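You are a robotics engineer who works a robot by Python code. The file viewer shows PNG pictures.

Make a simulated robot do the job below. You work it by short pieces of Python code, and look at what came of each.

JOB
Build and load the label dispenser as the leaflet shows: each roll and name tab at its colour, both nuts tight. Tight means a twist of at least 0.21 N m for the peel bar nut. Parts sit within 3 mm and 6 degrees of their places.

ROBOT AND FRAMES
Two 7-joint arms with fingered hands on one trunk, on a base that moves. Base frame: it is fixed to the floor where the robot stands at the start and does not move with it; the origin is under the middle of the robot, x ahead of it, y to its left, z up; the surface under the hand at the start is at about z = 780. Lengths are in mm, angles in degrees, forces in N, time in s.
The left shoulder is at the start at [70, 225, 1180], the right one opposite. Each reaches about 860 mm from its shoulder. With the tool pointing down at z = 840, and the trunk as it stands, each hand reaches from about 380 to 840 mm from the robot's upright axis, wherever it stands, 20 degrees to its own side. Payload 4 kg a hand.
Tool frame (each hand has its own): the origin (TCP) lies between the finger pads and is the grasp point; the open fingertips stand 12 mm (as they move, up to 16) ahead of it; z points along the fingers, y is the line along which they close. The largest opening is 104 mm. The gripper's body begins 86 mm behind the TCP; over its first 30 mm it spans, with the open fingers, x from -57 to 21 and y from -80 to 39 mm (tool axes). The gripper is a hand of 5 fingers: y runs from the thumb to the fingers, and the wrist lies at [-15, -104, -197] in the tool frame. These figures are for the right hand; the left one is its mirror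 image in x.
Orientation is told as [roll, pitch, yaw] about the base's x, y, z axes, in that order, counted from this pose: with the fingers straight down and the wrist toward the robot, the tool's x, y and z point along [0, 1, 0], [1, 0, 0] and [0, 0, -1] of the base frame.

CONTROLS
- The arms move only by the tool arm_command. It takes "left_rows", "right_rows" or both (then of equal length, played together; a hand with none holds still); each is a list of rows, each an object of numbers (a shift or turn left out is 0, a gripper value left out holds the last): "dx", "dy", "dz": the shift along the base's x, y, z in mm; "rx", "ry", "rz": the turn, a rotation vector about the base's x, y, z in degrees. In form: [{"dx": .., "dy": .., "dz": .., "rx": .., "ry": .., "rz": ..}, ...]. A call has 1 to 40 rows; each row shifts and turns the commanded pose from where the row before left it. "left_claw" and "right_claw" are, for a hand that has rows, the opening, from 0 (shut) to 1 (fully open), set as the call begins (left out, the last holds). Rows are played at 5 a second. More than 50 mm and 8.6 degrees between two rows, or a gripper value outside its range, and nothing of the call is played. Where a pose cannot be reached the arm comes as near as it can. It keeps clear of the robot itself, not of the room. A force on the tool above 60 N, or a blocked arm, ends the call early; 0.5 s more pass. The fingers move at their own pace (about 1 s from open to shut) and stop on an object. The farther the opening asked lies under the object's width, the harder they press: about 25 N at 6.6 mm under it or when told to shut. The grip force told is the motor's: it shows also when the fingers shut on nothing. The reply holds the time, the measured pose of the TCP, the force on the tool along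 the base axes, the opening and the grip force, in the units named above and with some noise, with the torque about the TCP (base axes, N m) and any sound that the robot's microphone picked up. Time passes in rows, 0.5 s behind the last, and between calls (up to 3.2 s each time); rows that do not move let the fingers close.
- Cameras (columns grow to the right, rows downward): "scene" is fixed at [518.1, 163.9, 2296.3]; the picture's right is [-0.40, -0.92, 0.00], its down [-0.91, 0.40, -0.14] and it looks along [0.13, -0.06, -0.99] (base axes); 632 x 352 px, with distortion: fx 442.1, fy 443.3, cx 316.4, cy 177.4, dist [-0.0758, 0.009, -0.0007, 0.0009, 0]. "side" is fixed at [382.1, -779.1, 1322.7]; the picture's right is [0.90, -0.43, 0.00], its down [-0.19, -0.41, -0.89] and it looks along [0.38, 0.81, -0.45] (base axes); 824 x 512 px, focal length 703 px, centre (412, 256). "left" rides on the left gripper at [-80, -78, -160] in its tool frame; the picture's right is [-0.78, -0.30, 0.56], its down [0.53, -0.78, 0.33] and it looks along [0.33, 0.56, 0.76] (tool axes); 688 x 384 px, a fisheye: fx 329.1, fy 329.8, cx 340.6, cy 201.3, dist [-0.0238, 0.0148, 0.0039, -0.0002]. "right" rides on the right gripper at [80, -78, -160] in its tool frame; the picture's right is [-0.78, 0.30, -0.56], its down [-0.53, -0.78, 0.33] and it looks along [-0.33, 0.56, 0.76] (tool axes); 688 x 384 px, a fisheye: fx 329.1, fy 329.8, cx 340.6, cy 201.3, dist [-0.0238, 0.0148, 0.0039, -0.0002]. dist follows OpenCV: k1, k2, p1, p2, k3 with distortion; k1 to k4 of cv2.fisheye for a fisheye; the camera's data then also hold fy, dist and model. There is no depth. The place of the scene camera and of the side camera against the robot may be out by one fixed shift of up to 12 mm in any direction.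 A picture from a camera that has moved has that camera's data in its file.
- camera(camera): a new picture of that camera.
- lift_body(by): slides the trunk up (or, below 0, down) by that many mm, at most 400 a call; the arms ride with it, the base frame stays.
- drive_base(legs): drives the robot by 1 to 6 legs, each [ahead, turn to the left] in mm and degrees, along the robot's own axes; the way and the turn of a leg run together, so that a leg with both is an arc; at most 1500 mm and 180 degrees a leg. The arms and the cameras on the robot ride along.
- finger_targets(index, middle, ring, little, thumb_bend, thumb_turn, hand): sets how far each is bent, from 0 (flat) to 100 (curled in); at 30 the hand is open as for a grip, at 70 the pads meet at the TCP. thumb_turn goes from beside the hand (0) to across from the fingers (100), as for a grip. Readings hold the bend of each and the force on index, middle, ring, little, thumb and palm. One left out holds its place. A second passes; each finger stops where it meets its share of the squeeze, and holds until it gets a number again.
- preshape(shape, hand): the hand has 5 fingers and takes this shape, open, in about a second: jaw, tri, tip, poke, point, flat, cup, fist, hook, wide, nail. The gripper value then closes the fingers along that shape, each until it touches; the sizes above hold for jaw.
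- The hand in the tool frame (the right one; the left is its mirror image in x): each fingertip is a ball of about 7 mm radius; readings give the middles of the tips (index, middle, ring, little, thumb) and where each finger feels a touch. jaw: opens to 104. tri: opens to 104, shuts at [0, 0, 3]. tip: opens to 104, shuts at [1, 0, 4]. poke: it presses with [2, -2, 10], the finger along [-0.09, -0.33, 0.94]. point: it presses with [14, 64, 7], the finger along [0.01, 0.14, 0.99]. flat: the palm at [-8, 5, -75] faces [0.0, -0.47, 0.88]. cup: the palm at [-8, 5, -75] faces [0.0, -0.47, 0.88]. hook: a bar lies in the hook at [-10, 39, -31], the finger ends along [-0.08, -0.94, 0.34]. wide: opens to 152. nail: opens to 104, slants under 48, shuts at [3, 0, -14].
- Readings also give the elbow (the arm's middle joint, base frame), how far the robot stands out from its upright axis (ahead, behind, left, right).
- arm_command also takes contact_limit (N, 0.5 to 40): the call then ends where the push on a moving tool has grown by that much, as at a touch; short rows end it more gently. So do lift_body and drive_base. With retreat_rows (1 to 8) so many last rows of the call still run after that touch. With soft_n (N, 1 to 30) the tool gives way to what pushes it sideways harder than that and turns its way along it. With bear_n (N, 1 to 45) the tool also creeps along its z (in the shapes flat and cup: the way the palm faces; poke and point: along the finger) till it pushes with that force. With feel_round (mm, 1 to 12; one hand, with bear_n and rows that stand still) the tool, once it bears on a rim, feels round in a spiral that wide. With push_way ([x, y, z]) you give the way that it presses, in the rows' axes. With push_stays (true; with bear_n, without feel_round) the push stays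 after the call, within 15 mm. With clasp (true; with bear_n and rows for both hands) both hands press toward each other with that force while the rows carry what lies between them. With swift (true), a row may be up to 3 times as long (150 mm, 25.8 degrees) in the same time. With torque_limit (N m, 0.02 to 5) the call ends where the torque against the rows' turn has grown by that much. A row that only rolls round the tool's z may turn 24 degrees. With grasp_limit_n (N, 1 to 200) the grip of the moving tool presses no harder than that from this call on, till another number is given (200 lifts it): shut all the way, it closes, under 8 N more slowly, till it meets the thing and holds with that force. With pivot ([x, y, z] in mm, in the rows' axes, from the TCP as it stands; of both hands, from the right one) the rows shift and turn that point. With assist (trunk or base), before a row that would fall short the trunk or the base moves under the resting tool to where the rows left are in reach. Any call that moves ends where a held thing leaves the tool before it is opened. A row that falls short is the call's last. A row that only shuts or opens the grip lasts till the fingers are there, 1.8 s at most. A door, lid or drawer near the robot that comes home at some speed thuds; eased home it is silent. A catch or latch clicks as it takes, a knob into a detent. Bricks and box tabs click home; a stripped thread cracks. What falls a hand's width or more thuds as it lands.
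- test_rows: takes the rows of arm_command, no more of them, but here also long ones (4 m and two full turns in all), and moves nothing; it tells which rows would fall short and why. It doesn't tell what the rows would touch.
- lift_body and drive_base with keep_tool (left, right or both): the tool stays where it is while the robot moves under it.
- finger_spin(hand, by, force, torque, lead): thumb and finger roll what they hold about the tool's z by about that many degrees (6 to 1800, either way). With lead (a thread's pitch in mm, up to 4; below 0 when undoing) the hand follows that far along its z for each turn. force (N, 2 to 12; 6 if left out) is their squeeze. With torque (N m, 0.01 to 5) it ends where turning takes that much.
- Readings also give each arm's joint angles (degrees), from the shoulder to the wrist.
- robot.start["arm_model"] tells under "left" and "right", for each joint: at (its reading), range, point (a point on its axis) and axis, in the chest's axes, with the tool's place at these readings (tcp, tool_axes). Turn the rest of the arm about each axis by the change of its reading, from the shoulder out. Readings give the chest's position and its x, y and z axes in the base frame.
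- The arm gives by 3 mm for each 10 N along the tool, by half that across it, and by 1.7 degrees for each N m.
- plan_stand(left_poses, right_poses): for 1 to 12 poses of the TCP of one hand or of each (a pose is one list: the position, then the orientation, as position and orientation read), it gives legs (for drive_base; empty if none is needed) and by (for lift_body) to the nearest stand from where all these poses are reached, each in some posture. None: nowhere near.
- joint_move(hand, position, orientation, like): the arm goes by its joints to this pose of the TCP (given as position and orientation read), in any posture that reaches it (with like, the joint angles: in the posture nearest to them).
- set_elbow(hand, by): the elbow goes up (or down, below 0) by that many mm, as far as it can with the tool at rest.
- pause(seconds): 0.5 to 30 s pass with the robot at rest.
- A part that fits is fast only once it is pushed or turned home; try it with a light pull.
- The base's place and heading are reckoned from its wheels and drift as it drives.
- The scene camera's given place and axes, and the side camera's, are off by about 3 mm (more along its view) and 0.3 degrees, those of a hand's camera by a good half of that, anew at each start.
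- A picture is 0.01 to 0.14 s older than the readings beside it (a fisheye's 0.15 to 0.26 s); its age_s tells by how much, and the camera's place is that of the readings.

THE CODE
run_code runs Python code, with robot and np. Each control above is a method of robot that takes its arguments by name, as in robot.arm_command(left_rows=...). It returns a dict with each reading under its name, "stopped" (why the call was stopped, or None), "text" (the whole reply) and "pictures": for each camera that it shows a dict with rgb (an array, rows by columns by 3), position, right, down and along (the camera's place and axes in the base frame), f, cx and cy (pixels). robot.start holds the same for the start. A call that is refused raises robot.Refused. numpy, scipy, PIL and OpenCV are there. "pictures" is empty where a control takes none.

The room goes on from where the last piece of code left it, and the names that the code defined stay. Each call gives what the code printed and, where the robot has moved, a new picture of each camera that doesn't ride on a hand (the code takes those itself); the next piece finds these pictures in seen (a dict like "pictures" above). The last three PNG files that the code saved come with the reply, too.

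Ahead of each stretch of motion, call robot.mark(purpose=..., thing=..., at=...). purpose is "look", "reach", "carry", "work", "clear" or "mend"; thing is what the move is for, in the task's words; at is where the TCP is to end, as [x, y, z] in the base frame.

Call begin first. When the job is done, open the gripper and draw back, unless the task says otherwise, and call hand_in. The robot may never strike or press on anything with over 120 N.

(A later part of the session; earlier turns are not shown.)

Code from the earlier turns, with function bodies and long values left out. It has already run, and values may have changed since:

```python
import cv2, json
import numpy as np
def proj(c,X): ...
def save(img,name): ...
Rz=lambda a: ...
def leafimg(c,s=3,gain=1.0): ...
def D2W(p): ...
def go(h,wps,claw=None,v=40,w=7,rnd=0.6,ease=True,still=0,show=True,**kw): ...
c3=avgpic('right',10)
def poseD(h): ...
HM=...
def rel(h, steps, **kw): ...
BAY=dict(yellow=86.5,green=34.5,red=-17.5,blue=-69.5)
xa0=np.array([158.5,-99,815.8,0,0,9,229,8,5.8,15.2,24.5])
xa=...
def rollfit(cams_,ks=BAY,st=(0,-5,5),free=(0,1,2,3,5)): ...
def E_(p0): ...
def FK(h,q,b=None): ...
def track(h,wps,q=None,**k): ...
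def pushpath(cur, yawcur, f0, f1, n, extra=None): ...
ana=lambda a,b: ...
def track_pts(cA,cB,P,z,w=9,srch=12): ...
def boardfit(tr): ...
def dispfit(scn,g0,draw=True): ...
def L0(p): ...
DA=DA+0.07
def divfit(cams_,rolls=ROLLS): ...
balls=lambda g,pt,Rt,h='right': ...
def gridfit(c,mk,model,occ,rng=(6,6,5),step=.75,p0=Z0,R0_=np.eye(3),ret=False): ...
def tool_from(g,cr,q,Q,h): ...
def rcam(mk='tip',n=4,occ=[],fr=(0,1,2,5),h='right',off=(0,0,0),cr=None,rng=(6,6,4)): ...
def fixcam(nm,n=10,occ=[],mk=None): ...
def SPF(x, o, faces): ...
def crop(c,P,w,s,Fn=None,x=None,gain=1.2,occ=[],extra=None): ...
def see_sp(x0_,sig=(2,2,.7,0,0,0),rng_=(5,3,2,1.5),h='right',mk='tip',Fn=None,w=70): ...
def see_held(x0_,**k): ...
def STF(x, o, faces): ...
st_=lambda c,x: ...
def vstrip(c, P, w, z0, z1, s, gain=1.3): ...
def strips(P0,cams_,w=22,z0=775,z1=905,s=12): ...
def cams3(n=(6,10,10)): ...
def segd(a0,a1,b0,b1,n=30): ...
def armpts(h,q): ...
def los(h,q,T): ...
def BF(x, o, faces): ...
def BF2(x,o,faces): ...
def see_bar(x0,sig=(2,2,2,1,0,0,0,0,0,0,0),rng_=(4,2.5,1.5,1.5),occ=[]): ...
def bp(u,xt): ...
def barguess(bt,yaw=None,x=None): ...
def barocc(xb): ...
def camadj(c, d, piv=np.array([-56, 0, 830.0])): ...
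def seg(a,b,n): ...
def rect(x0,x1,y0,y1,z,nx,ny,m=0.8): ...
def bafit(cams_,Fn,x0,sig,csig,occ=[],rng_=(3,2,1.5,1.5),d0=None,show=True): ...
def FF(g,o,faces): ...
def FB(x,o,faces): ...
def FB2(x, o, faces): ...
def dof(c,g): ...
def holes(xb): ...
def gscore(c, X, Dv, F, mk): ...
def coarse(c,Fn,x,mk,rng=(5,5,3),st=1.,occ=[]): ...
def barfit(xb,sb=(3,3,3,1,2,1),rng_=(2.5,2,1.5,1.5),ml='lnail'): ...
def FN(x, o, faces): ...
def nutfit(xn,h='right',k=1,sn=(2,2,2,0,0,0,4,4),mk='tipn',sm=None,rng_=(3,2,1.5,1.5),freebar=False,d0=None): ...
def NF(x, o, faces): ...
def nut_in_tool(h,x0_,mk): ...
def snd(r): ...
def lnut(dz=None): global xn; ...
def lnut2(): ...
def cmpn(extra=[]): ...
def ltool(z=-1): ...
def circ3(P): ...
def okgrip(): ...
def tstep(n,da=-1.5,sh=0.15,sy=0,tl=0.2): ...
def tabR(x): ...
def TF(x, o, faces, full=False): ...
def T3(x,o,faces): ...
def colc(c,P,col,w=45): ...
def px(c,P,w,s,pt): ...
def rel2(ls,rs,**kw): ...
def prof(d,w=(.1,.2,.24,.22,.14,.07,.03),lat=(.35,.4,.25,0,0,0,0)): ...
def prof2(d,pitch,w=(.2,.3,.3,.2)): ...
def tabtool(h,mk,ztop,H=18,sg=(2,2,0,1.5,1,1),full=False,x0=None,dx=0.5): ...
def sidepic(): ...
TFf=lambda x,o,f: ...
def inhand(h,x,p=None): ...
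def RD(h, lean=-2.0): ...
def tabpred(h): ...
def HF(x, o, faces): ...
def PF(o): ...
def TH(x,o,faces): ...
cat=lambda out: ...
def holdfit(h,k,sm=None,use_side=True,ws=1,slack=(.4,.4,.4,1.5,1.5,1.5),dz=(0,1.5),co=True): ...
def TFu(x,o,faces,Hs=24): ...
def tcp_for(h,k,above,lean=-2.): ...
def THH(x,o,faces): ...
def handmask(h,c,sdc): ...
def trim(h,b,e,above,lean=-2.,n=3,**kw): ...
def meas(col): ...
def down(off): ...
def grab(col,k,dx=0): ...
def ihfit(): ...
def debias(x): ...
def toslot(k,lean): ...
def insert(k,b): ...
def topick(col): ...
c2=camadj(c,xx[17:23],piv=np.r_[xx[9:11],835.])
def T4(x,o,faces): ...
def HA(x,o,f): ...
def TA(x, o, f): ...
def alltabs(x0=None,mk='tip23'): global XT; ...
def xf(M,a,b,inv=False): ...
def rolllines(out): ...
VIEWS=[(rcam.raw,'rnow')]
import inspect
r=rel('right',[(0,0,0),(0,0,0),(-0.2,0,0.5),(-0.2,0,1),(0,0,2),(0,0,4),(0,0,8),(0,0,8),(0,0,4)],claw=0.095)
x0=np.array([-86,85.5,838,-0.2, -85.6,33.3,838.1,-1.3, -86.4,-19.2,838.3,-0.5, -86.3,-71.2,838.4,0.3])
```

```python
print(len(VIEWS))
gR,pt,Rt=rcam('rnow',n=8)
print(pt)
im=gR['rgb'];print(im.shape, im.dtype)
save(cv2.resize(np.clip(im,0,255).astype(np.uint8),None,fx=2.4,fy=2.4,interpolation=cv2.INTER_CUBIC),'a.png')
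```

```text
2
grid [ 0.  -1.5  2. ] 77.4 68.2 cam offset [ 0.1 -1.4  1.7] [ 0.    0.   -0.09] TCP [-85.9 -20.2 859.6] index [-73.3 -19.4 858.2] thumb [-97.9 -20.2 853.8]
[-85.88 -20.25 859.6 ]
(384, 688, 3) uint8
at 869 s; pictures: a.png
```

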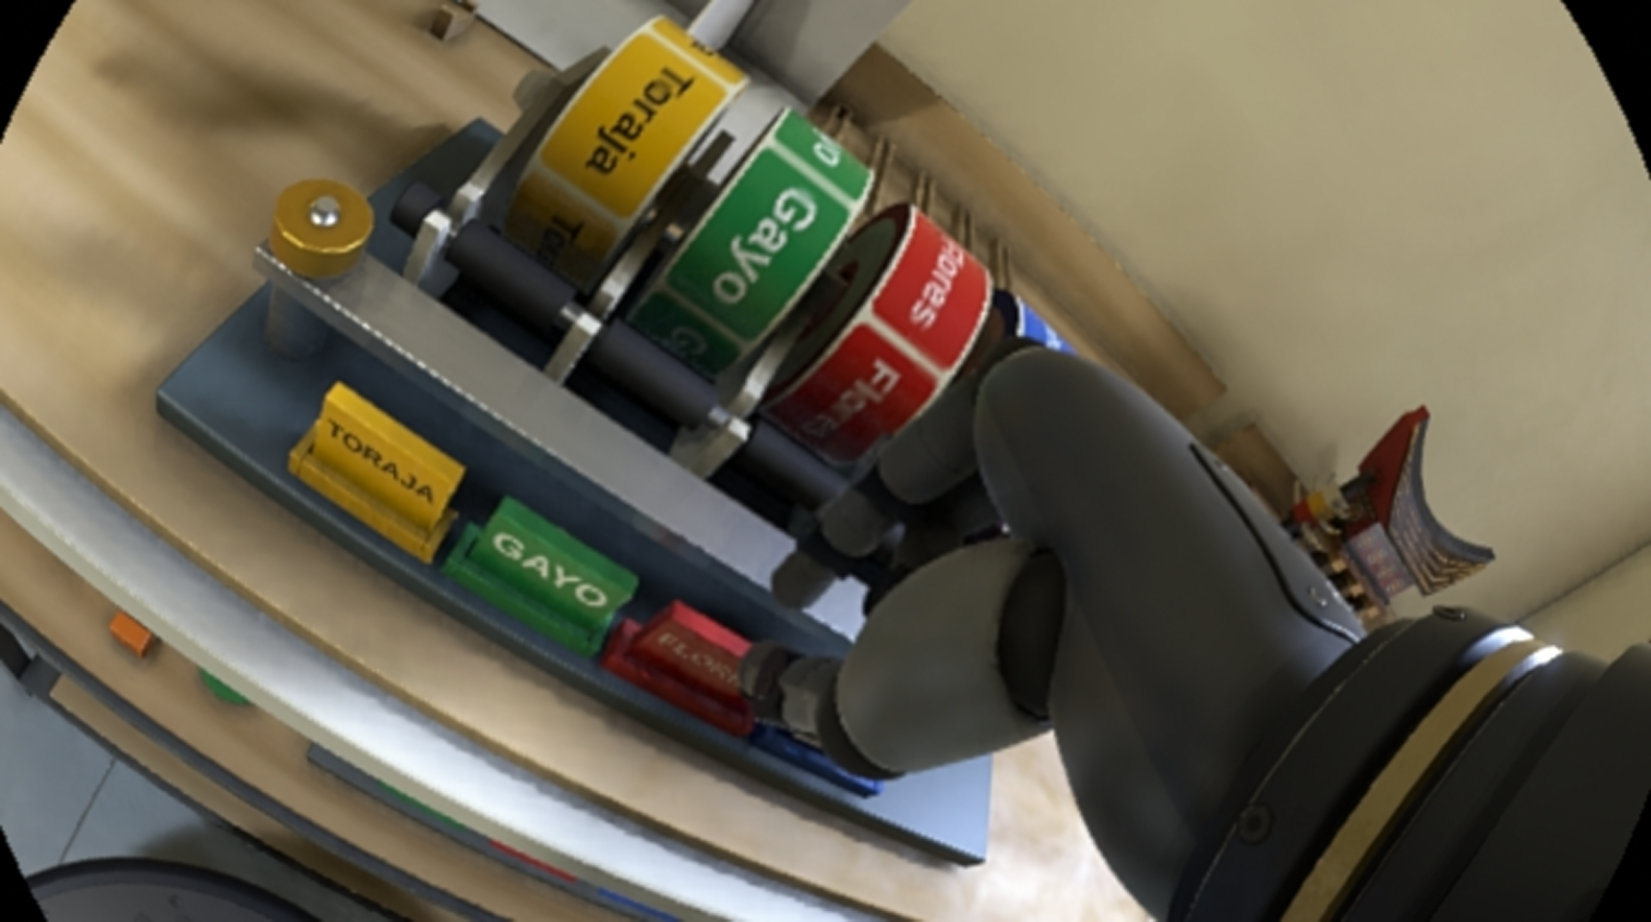

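```python
print(BAY)
VIEWS.append((gR,HM['rnow'],1))
o=rollfit([(gR,HM['rnow'],1)],ks=[k for k in BAY if BAY[k]>-30])
def unwrap(g,yr=(-110,125),ar=(0,130),sc=7,R=45,cx=38,cz=864.5):
    ys=np.arange(yr[1],yr[0],-1/sc);an=np.radians(np.arange(ar[0],ar[1],np.degrees(1/sc/R)))
    Y,A=np.meshgrid(ys,an)
    P=np.stack([cx-R*np.sin(A),Y,cz+R*np.cos(A)],-1).reshape(-1,3)
    U=proj(g,np.array([D2W(p) for p in P[:1]])) # test
    W=(Rz(DA)@P.T).T+D2W([0,0,0])
    U=proj(g,W).reshape(Y.shape+(2,)).astype(np.float32)
    return cv2.remap(g['rgb'],U[...,0],U[...,1],cv2.INTER_CUBIC),ys
def hplane(g,z,xr,yr=(-110,125),sc=7):
    ys=np.arange(yr[1],yr[0],-1/sc);xs=np.arange(xr[1],xr[0],-1/sc);Y,X=np.meshgrid(ys,xs)
    P=np.stack([X,Y,0*X+z],-1).reshape(-1,3);W=(Rz(DA)@P.T).T+D2W([0,0,0])
    U=proj(g,W).reshape(Y.shape+(2,)).astype(np.float32)
    return cv2.remap(g['rgb'],U[...,0],U[...,1],cv2.INTER_CUBIC)
def rollview(g,name='a.png'):
    a,ys=unwrap(g);b=hplane(g,856.5,(-45,0));c=hplane(g,838,(-95,-78))
    im=np.vstack([a,b,c]).copy()
    for y in [112.5,60.5,8.5,-43.5,-95.5]:
        u=int((125-y)*7);im[::6,u]=(255,0,255)
    for y in BAY.values():
        for s in(-1,1):
            u=int((125-y-s*18)*7);im[:a.shape[0]:6,u]=(0,255,255)
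    save(im,name);return im
im=rollview(gR)
```

```text
{'yellow': 86.5, 'green': 34.5, 'red': -17.5, 'blue': -69.5}
yellow dy [(93, np.float64(-2.1)), (92, np.float64(-0.2)), (51, np.float64(-3.6))] [ 38.   84.4 864.1] [ 0.   -1.    0.03]
green dy [(119, np.float64(-2.3)), (103, np.float64(-0.9)), (15, np.float64(4.3))] [ 38.   32.2 864.6] [-0.03 -1.    0.02]
red dy [(67, np.float64(-2.2)), (62, np.float64(-2.9)), (20, np.float64(5.9))] [ 37.8 -19.7 865.6] [-0.   -1.    0.01]
at 869 s; pictures: a.png
```

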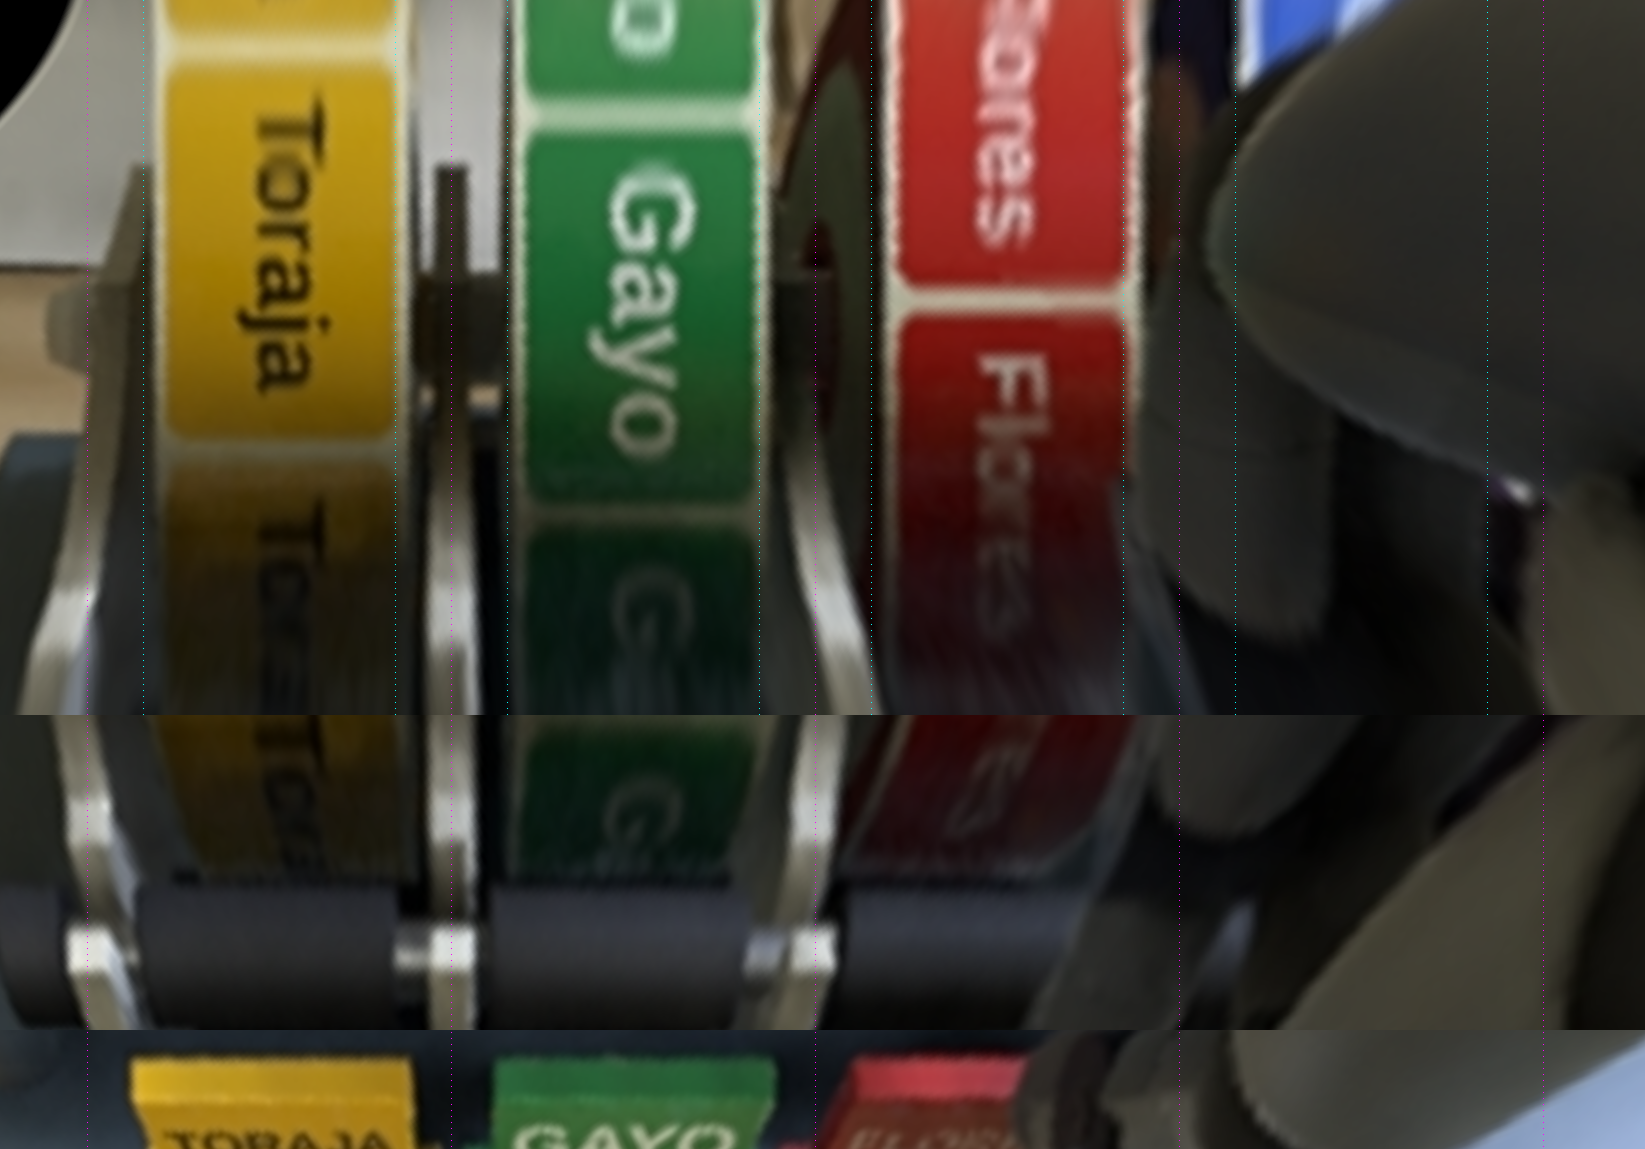

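```python
robot.mark(purpose='clear',thing='label dispenser',at=[float(v) for v in D2W([-105,-125,905])])
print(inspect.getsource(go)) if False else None
r=rel('right',[(-1,-1,8),(-3,-7,12),(-4,-16,10),(-4,-24,7),(-3,-26,4),(-2,-20,2),(-1,-10,1),(0,0,0)],claw=0.3);print(snd(r))
gR,pt,Rt=rcam('rnow',n=8)
save(cv2.resize(gR['rgb'],None,fx=2.4,fy=2.4,interpolation=cv2.INTER_CUBIC),'b.png')
im=rollview(gR)
```

```text
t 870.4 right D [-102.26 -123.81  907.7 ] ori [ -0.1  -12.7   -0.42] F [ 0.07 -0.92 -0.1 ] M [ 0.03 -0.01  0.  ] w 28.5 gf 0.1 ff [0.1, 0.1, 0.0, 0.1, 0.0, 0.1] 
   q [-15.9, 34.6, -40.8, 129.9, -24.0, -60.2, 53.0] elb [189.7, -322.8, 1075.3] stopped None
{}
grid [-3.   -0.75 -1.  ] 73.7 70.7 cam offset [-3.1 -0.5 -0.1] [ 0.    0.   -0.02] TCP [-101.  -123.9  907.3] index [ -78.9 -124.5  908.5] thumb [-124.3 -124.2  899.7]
at 870 s; pictures: scene, side, b.png, a.png
```

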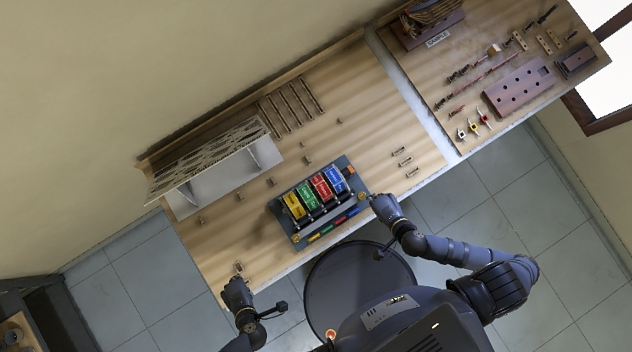

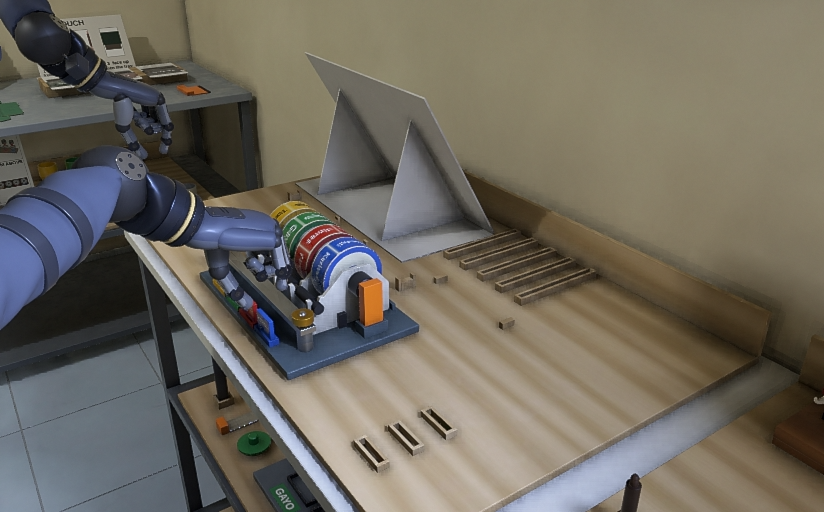

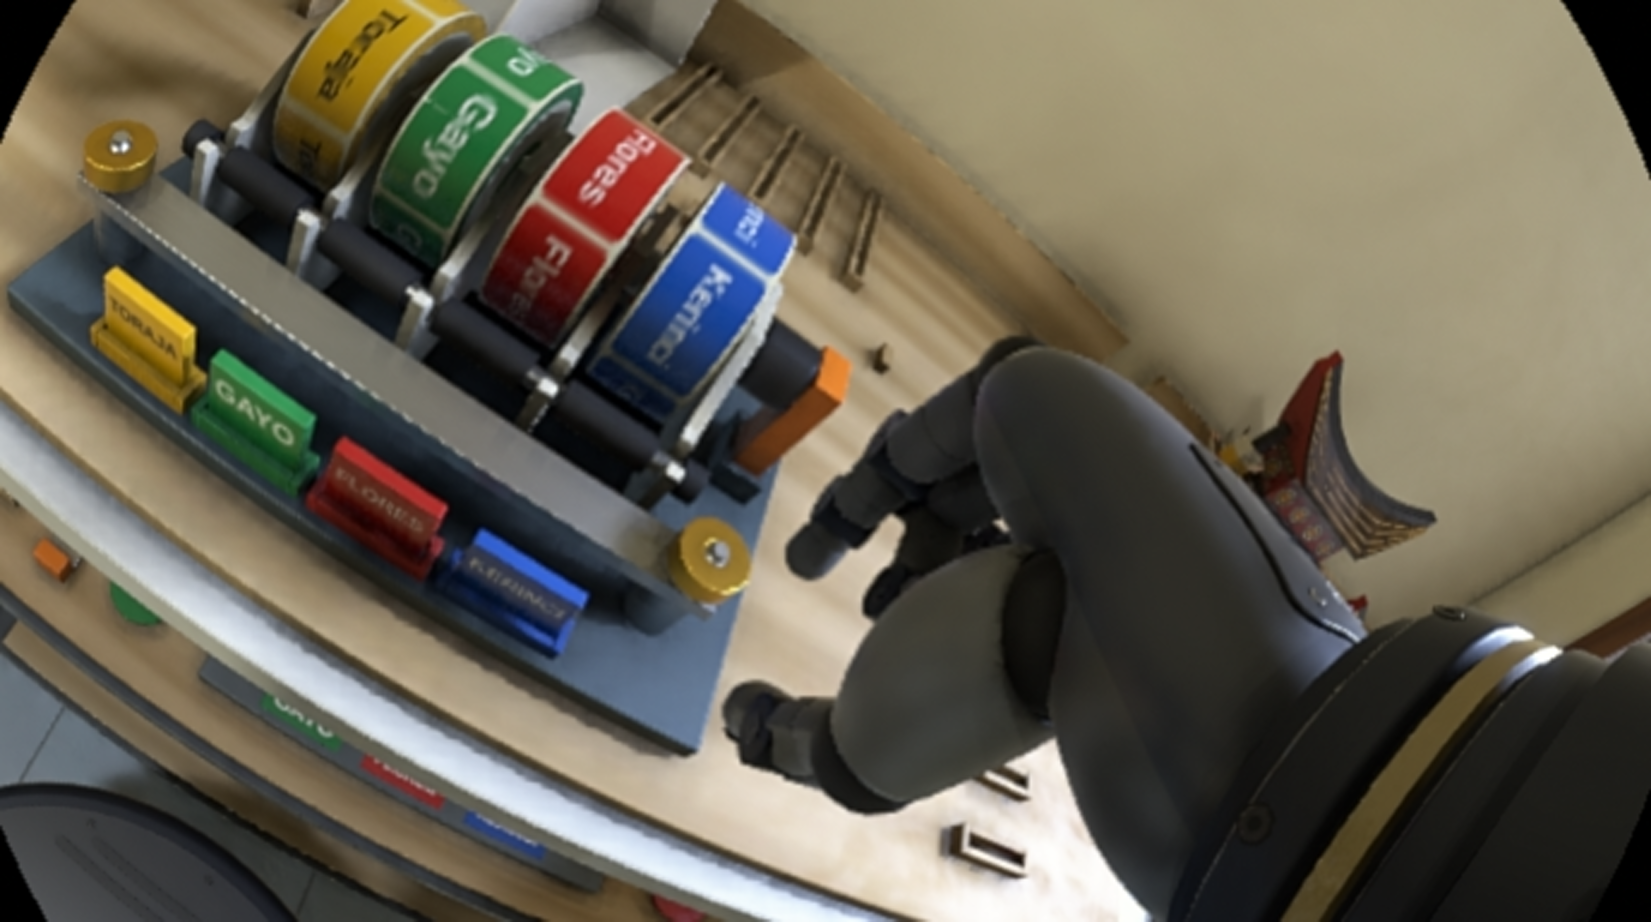

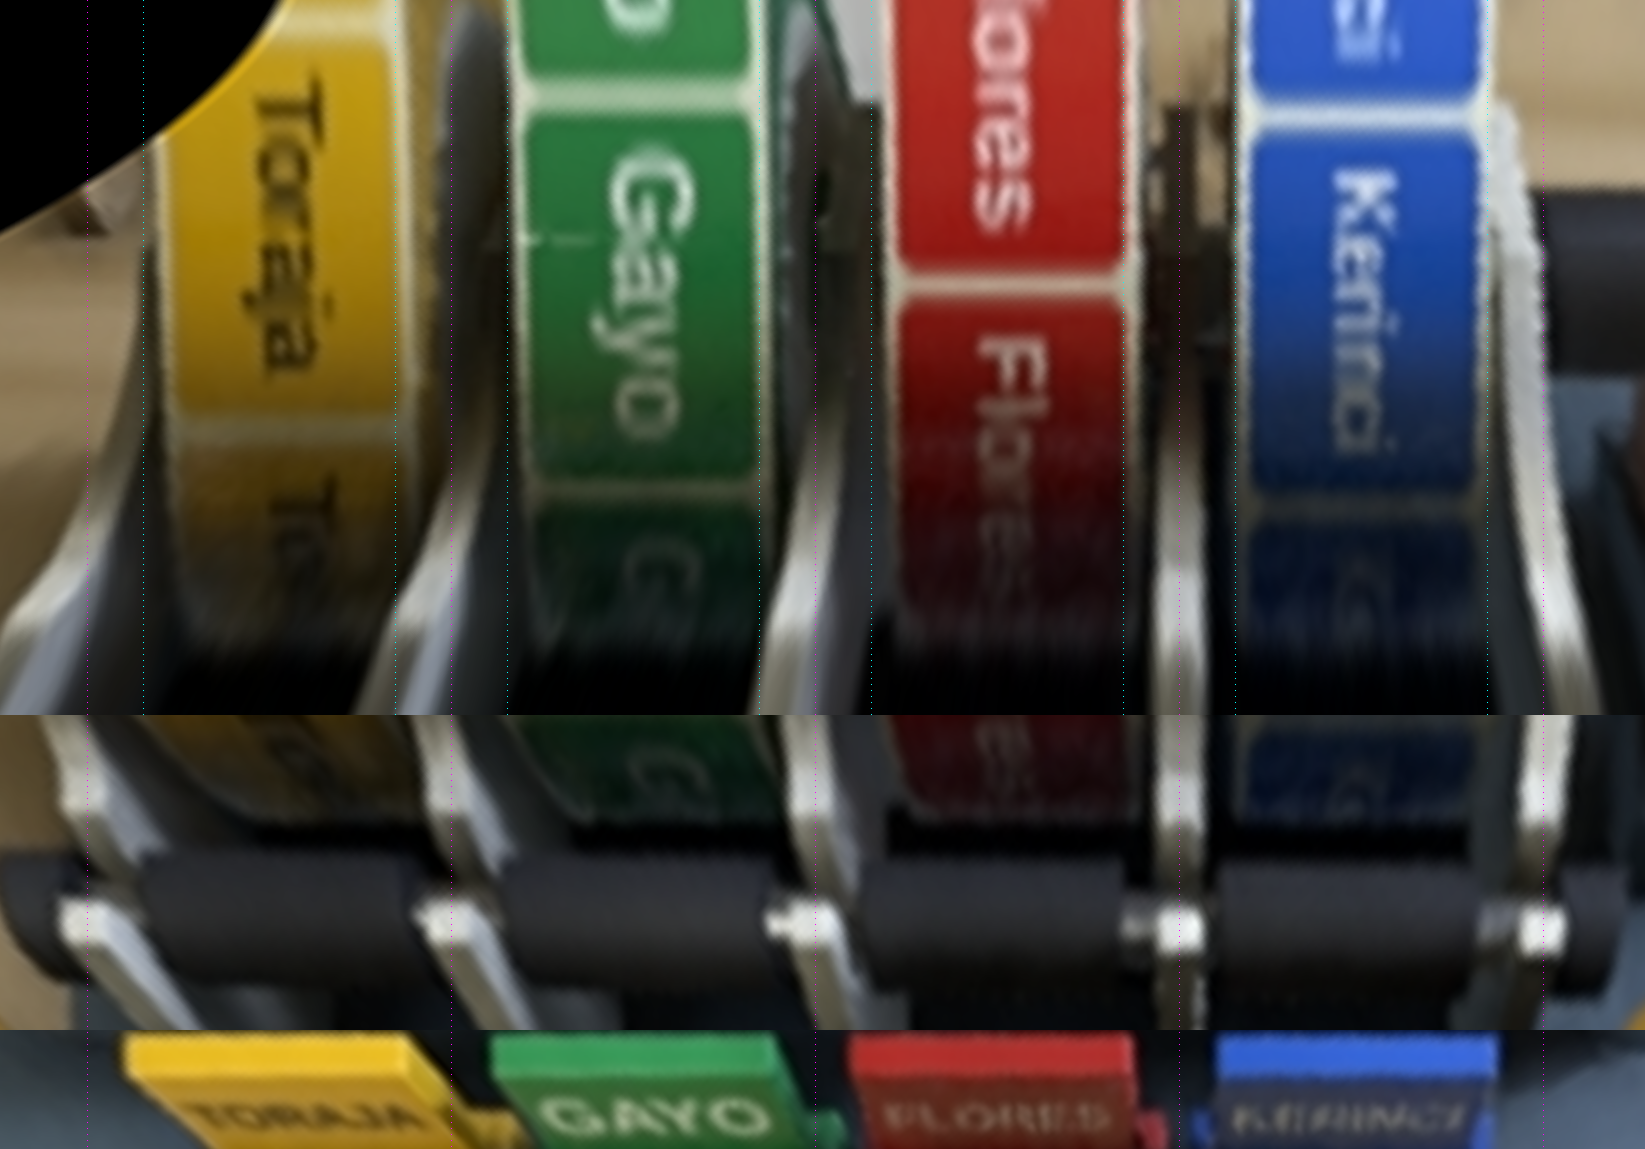

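```python
import os, glob
print(os.getcwd(),[(f,os.path.getsize(f)) for f in glob.glob('*')][:60])
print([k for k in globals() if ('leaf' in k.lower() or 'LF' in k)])
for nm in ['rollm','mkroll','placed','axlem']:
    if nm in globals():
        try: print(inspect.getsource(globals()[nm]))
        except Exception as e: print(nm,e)
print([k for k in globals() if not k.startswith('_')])
```

```text
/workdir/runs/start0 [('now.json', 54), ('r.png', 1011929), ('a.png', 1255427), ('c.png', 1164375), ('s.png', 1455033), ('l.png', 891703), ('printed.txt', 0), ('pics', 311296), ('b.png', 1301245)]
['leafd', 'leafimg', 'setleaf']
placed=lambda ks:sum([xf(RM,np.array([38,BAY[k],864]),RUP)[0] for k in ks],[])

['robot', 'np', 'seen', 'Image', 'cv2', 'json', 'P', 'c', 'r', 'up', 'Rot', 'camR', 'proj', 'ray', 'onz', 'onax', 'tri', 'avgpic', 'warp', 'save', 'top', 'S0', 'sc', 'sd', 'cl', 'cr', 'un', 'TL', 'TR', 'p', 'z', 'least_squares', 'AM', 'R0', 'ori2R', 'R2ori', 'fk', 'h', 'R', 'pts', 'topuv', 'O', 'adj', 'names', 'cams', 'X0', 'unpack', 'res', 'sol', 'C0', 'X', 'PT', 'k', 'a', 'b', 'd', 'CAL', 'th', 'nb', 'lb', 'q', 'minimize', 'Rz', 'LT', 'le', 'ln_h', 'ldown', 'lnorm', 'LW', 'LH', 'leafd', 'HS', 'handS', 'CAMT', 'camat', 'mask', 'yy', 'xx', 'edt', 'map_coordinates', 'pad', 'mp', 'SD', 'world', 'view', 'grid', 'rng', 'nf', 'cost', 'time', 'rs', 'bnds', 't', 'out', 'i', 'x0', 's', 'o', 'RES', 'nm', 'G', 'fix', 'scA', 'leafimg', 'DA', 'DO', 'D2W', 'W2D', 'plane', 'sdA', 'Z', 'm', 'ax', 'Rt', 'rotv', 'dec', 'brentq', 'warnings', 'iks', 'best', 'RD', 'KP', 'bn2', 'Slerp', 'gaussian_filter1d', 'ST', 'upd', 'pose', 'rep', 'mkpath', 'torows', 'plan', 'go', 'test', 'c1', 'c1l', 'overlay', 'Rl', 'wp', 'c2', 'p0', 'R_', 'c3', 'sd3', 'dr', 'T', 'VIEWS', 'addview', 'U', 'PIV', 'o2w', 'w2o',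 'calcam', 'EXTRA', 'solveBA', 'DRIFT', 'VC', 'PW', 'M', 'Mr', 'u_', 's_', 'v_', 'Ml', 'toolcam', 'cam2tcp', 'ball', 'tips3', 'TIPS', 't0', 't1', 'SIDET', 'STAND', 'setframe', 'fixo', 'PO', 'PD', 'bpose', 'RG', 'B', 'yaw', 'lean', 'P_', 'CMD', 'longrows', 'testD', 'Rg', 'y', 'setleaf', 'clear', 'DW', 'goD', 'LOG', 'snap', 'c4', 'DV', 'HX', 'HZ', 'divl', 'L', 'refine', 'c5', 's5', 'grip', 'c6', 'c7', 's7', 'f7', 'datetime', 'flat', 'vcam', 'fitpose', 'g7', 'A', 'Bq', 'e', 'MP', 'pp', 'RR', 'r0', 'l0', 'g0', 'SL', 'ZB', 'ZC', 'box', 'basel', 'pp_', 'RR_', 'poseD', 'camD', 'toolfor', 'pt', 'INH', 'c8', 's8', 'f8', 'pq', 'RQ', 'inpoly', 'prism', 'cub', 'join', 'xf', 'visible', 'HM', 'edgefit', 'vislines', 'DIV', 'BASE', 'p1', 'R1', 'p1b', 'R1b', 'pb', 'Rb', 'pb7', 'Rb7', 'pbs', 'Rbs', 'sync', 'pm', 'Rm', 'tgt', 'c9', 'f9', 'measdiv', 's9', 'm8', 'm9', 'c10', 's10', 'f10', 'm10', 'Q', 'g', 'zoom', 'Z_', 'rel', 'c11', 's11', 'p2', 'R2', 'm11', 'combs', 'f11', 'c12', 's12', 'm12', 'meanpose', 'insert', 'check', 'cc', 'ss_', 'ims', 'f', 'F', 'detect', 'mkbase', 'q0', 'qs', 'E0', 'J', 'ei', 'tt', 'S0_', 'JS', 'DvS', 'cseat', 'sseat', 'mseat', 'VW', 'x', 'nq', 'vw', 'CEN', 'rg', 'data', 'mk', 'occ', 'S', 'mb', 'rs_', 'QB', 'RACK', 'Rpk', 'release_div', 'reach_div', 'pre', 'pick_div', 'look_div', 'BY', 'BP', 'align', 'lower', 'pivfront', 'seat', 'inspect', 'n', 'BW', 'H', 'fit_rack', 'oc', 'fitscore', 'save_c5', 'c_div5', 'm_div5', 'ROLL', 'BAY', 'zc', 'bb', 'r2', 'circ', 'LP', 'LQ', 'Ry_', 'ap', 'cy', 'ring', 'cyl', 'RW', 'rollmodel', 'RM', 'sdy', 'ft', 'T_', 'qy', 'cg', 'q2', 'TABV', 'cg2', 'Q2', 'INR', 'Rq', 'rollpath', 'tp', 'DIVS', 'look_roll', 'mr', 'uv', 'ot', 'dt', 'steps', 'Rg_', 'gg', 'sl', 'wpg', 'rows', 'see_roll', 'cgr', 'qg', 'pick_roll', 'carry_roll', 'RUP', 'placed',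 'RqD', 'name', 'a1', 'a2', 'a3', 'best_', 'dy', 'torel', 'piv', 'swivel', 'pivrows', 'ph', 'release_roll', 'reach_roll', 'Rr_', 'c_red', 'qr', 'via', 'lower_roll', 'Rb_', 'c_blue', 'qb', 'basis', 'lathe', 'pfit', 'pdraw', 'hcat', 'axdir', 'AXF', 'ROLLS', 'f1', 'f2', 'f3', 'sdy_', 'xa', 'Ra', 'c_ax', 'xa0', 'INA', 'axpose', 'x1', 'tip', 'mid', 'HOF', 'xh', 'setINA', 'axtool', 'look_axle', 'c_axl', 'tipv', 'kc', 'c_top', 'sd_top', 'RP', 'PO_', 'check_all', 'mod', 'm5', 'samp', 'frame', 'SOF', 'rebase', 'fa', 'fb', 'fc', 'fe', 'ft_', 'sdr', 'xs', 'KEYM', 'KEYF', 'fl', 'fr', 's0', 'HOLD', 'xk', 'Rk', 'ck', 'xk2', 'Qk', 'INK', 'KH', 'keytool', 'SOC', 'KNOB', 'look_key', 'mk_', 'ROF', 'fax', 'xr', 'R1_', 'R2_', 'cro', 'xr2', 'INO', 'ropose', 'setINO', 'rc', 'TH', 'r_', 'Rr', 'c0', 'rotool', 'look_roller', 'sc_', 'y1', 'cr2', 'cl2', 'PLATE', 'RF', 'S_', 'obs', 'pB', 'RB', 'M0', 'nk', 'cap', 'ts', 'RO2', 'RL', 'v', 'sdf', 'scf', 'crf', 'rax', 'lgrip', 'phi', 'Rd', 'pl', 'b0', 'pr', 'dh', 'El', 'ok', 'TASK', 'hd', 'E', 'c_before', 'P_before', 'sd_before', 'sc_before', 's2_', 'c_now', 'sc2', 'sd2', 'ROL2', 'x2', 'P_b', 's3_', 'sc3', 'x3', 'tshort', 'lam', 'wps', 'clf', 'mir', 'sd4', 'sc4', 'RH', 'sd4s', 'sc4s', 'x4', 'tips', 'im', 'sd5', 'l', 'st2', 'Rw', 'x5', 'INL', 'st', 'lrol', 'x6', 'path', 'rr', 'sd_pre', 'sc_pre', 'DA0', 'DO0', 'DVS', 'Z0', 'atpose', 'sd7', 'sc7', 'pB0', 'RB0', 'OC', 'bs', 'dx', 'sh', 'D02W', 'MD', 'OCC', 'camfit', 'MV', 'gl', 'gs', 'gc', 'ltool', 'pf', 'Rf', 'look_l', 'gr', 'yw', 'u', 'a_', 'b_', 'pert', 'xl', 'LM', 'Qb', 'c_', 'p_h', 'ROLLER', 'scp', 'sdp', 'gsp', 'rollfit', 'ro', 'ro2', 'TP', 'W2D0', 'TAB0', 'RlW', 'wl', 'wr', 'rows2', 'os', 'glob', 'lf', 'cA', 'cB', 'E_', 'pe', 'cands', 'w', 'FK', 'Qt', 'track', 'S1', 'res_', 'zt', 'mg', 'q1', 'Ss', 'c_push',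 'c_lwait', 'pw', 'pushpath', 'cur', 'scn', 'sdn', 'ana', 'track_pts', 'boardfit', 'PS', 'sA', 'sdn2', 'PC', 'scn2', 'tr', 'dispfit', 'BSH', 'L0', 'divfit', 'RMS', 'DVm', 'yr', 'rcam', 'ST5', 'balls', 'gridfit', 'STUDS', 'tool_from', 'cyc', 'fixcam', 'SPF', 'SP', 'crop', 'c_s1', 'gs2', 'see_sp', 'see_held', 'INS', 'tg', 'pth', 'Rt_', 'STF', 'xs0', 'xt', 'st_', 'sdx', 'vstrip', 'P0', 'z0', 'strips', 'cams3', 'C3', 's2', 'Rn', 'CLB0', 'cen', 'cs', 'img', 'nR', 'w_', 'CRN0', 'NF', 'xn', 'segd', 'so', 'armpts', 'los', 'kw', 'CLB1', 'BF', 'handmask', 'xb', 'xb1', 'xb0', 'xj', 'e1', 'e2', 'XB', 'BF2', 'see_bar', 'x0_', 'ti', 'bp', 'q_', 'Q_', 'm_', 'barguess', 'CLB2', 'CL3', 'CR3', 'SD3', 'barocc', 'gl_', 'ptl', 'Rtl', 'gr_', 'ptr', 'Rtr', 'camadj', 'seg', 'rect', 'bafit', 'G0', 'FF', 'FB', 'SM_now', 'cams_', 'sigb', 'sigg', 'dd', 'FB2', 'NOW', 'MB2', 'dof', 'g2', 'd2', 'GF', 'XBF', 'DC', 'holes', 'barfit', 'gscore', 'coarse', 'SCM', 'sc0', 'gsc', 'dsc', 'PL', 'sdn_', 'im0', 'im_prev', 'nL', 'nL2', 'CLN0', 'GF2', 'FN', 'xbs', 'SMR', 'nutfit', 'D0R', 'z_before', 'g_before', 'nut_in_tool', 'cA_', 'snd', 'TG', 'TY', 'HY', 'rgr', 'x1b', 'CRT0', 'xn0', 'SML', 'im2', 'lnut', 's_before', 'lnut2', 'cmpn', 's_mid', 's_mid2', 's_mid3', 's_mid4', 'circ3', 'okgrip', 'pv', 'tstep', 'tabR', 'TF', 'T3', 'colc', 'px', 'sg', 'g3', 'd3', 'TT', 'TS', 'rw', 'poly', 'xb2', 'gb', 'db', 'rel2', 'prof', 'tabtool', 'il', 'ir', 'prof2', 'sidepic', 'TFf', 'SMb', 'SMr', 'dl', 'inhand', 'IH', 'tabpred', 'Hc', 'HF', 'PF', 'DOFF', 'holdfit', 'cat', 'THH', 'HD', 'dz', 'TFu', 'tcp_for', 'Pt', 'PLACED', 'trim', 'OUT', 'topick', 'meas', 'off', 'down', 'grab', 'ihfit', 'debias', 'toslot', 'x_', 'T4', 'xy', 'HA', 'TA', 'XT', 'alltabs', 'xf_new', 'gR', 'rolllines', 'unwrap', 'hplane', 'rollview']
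at 870 s; pictures: none, as the robot has not moved
```

```python
print(xa0 if 'xa0' in globals() else None, xa)
ims_=[]
for nm in ['c1l','c2','c3','c4']:
    try:
        ims_.append(cv2.resize(globals()[nm]['rgb'],(688,384)))
    except Exception as e: print(nm,e)
save(np.vstack([np.hstack(ims_[:2]),np.hstack(ims_[2:4])]),'a.png')
try:
    save(leafimg(c2,4),'b.png');save(leafimg(c3,4),'c.png')
except Exception as e: print(e)
```

```text
[158.5 -99.  815.8   0.    0.    9.  229.    8.    5.8  15.2  24.5] [157.66 -99.49 814.82  -0.27   0.    10.05 228.72   8.     5.8   15.2   24.5 ]
at 870 s; pictures: a.png, b.png, c.png
```

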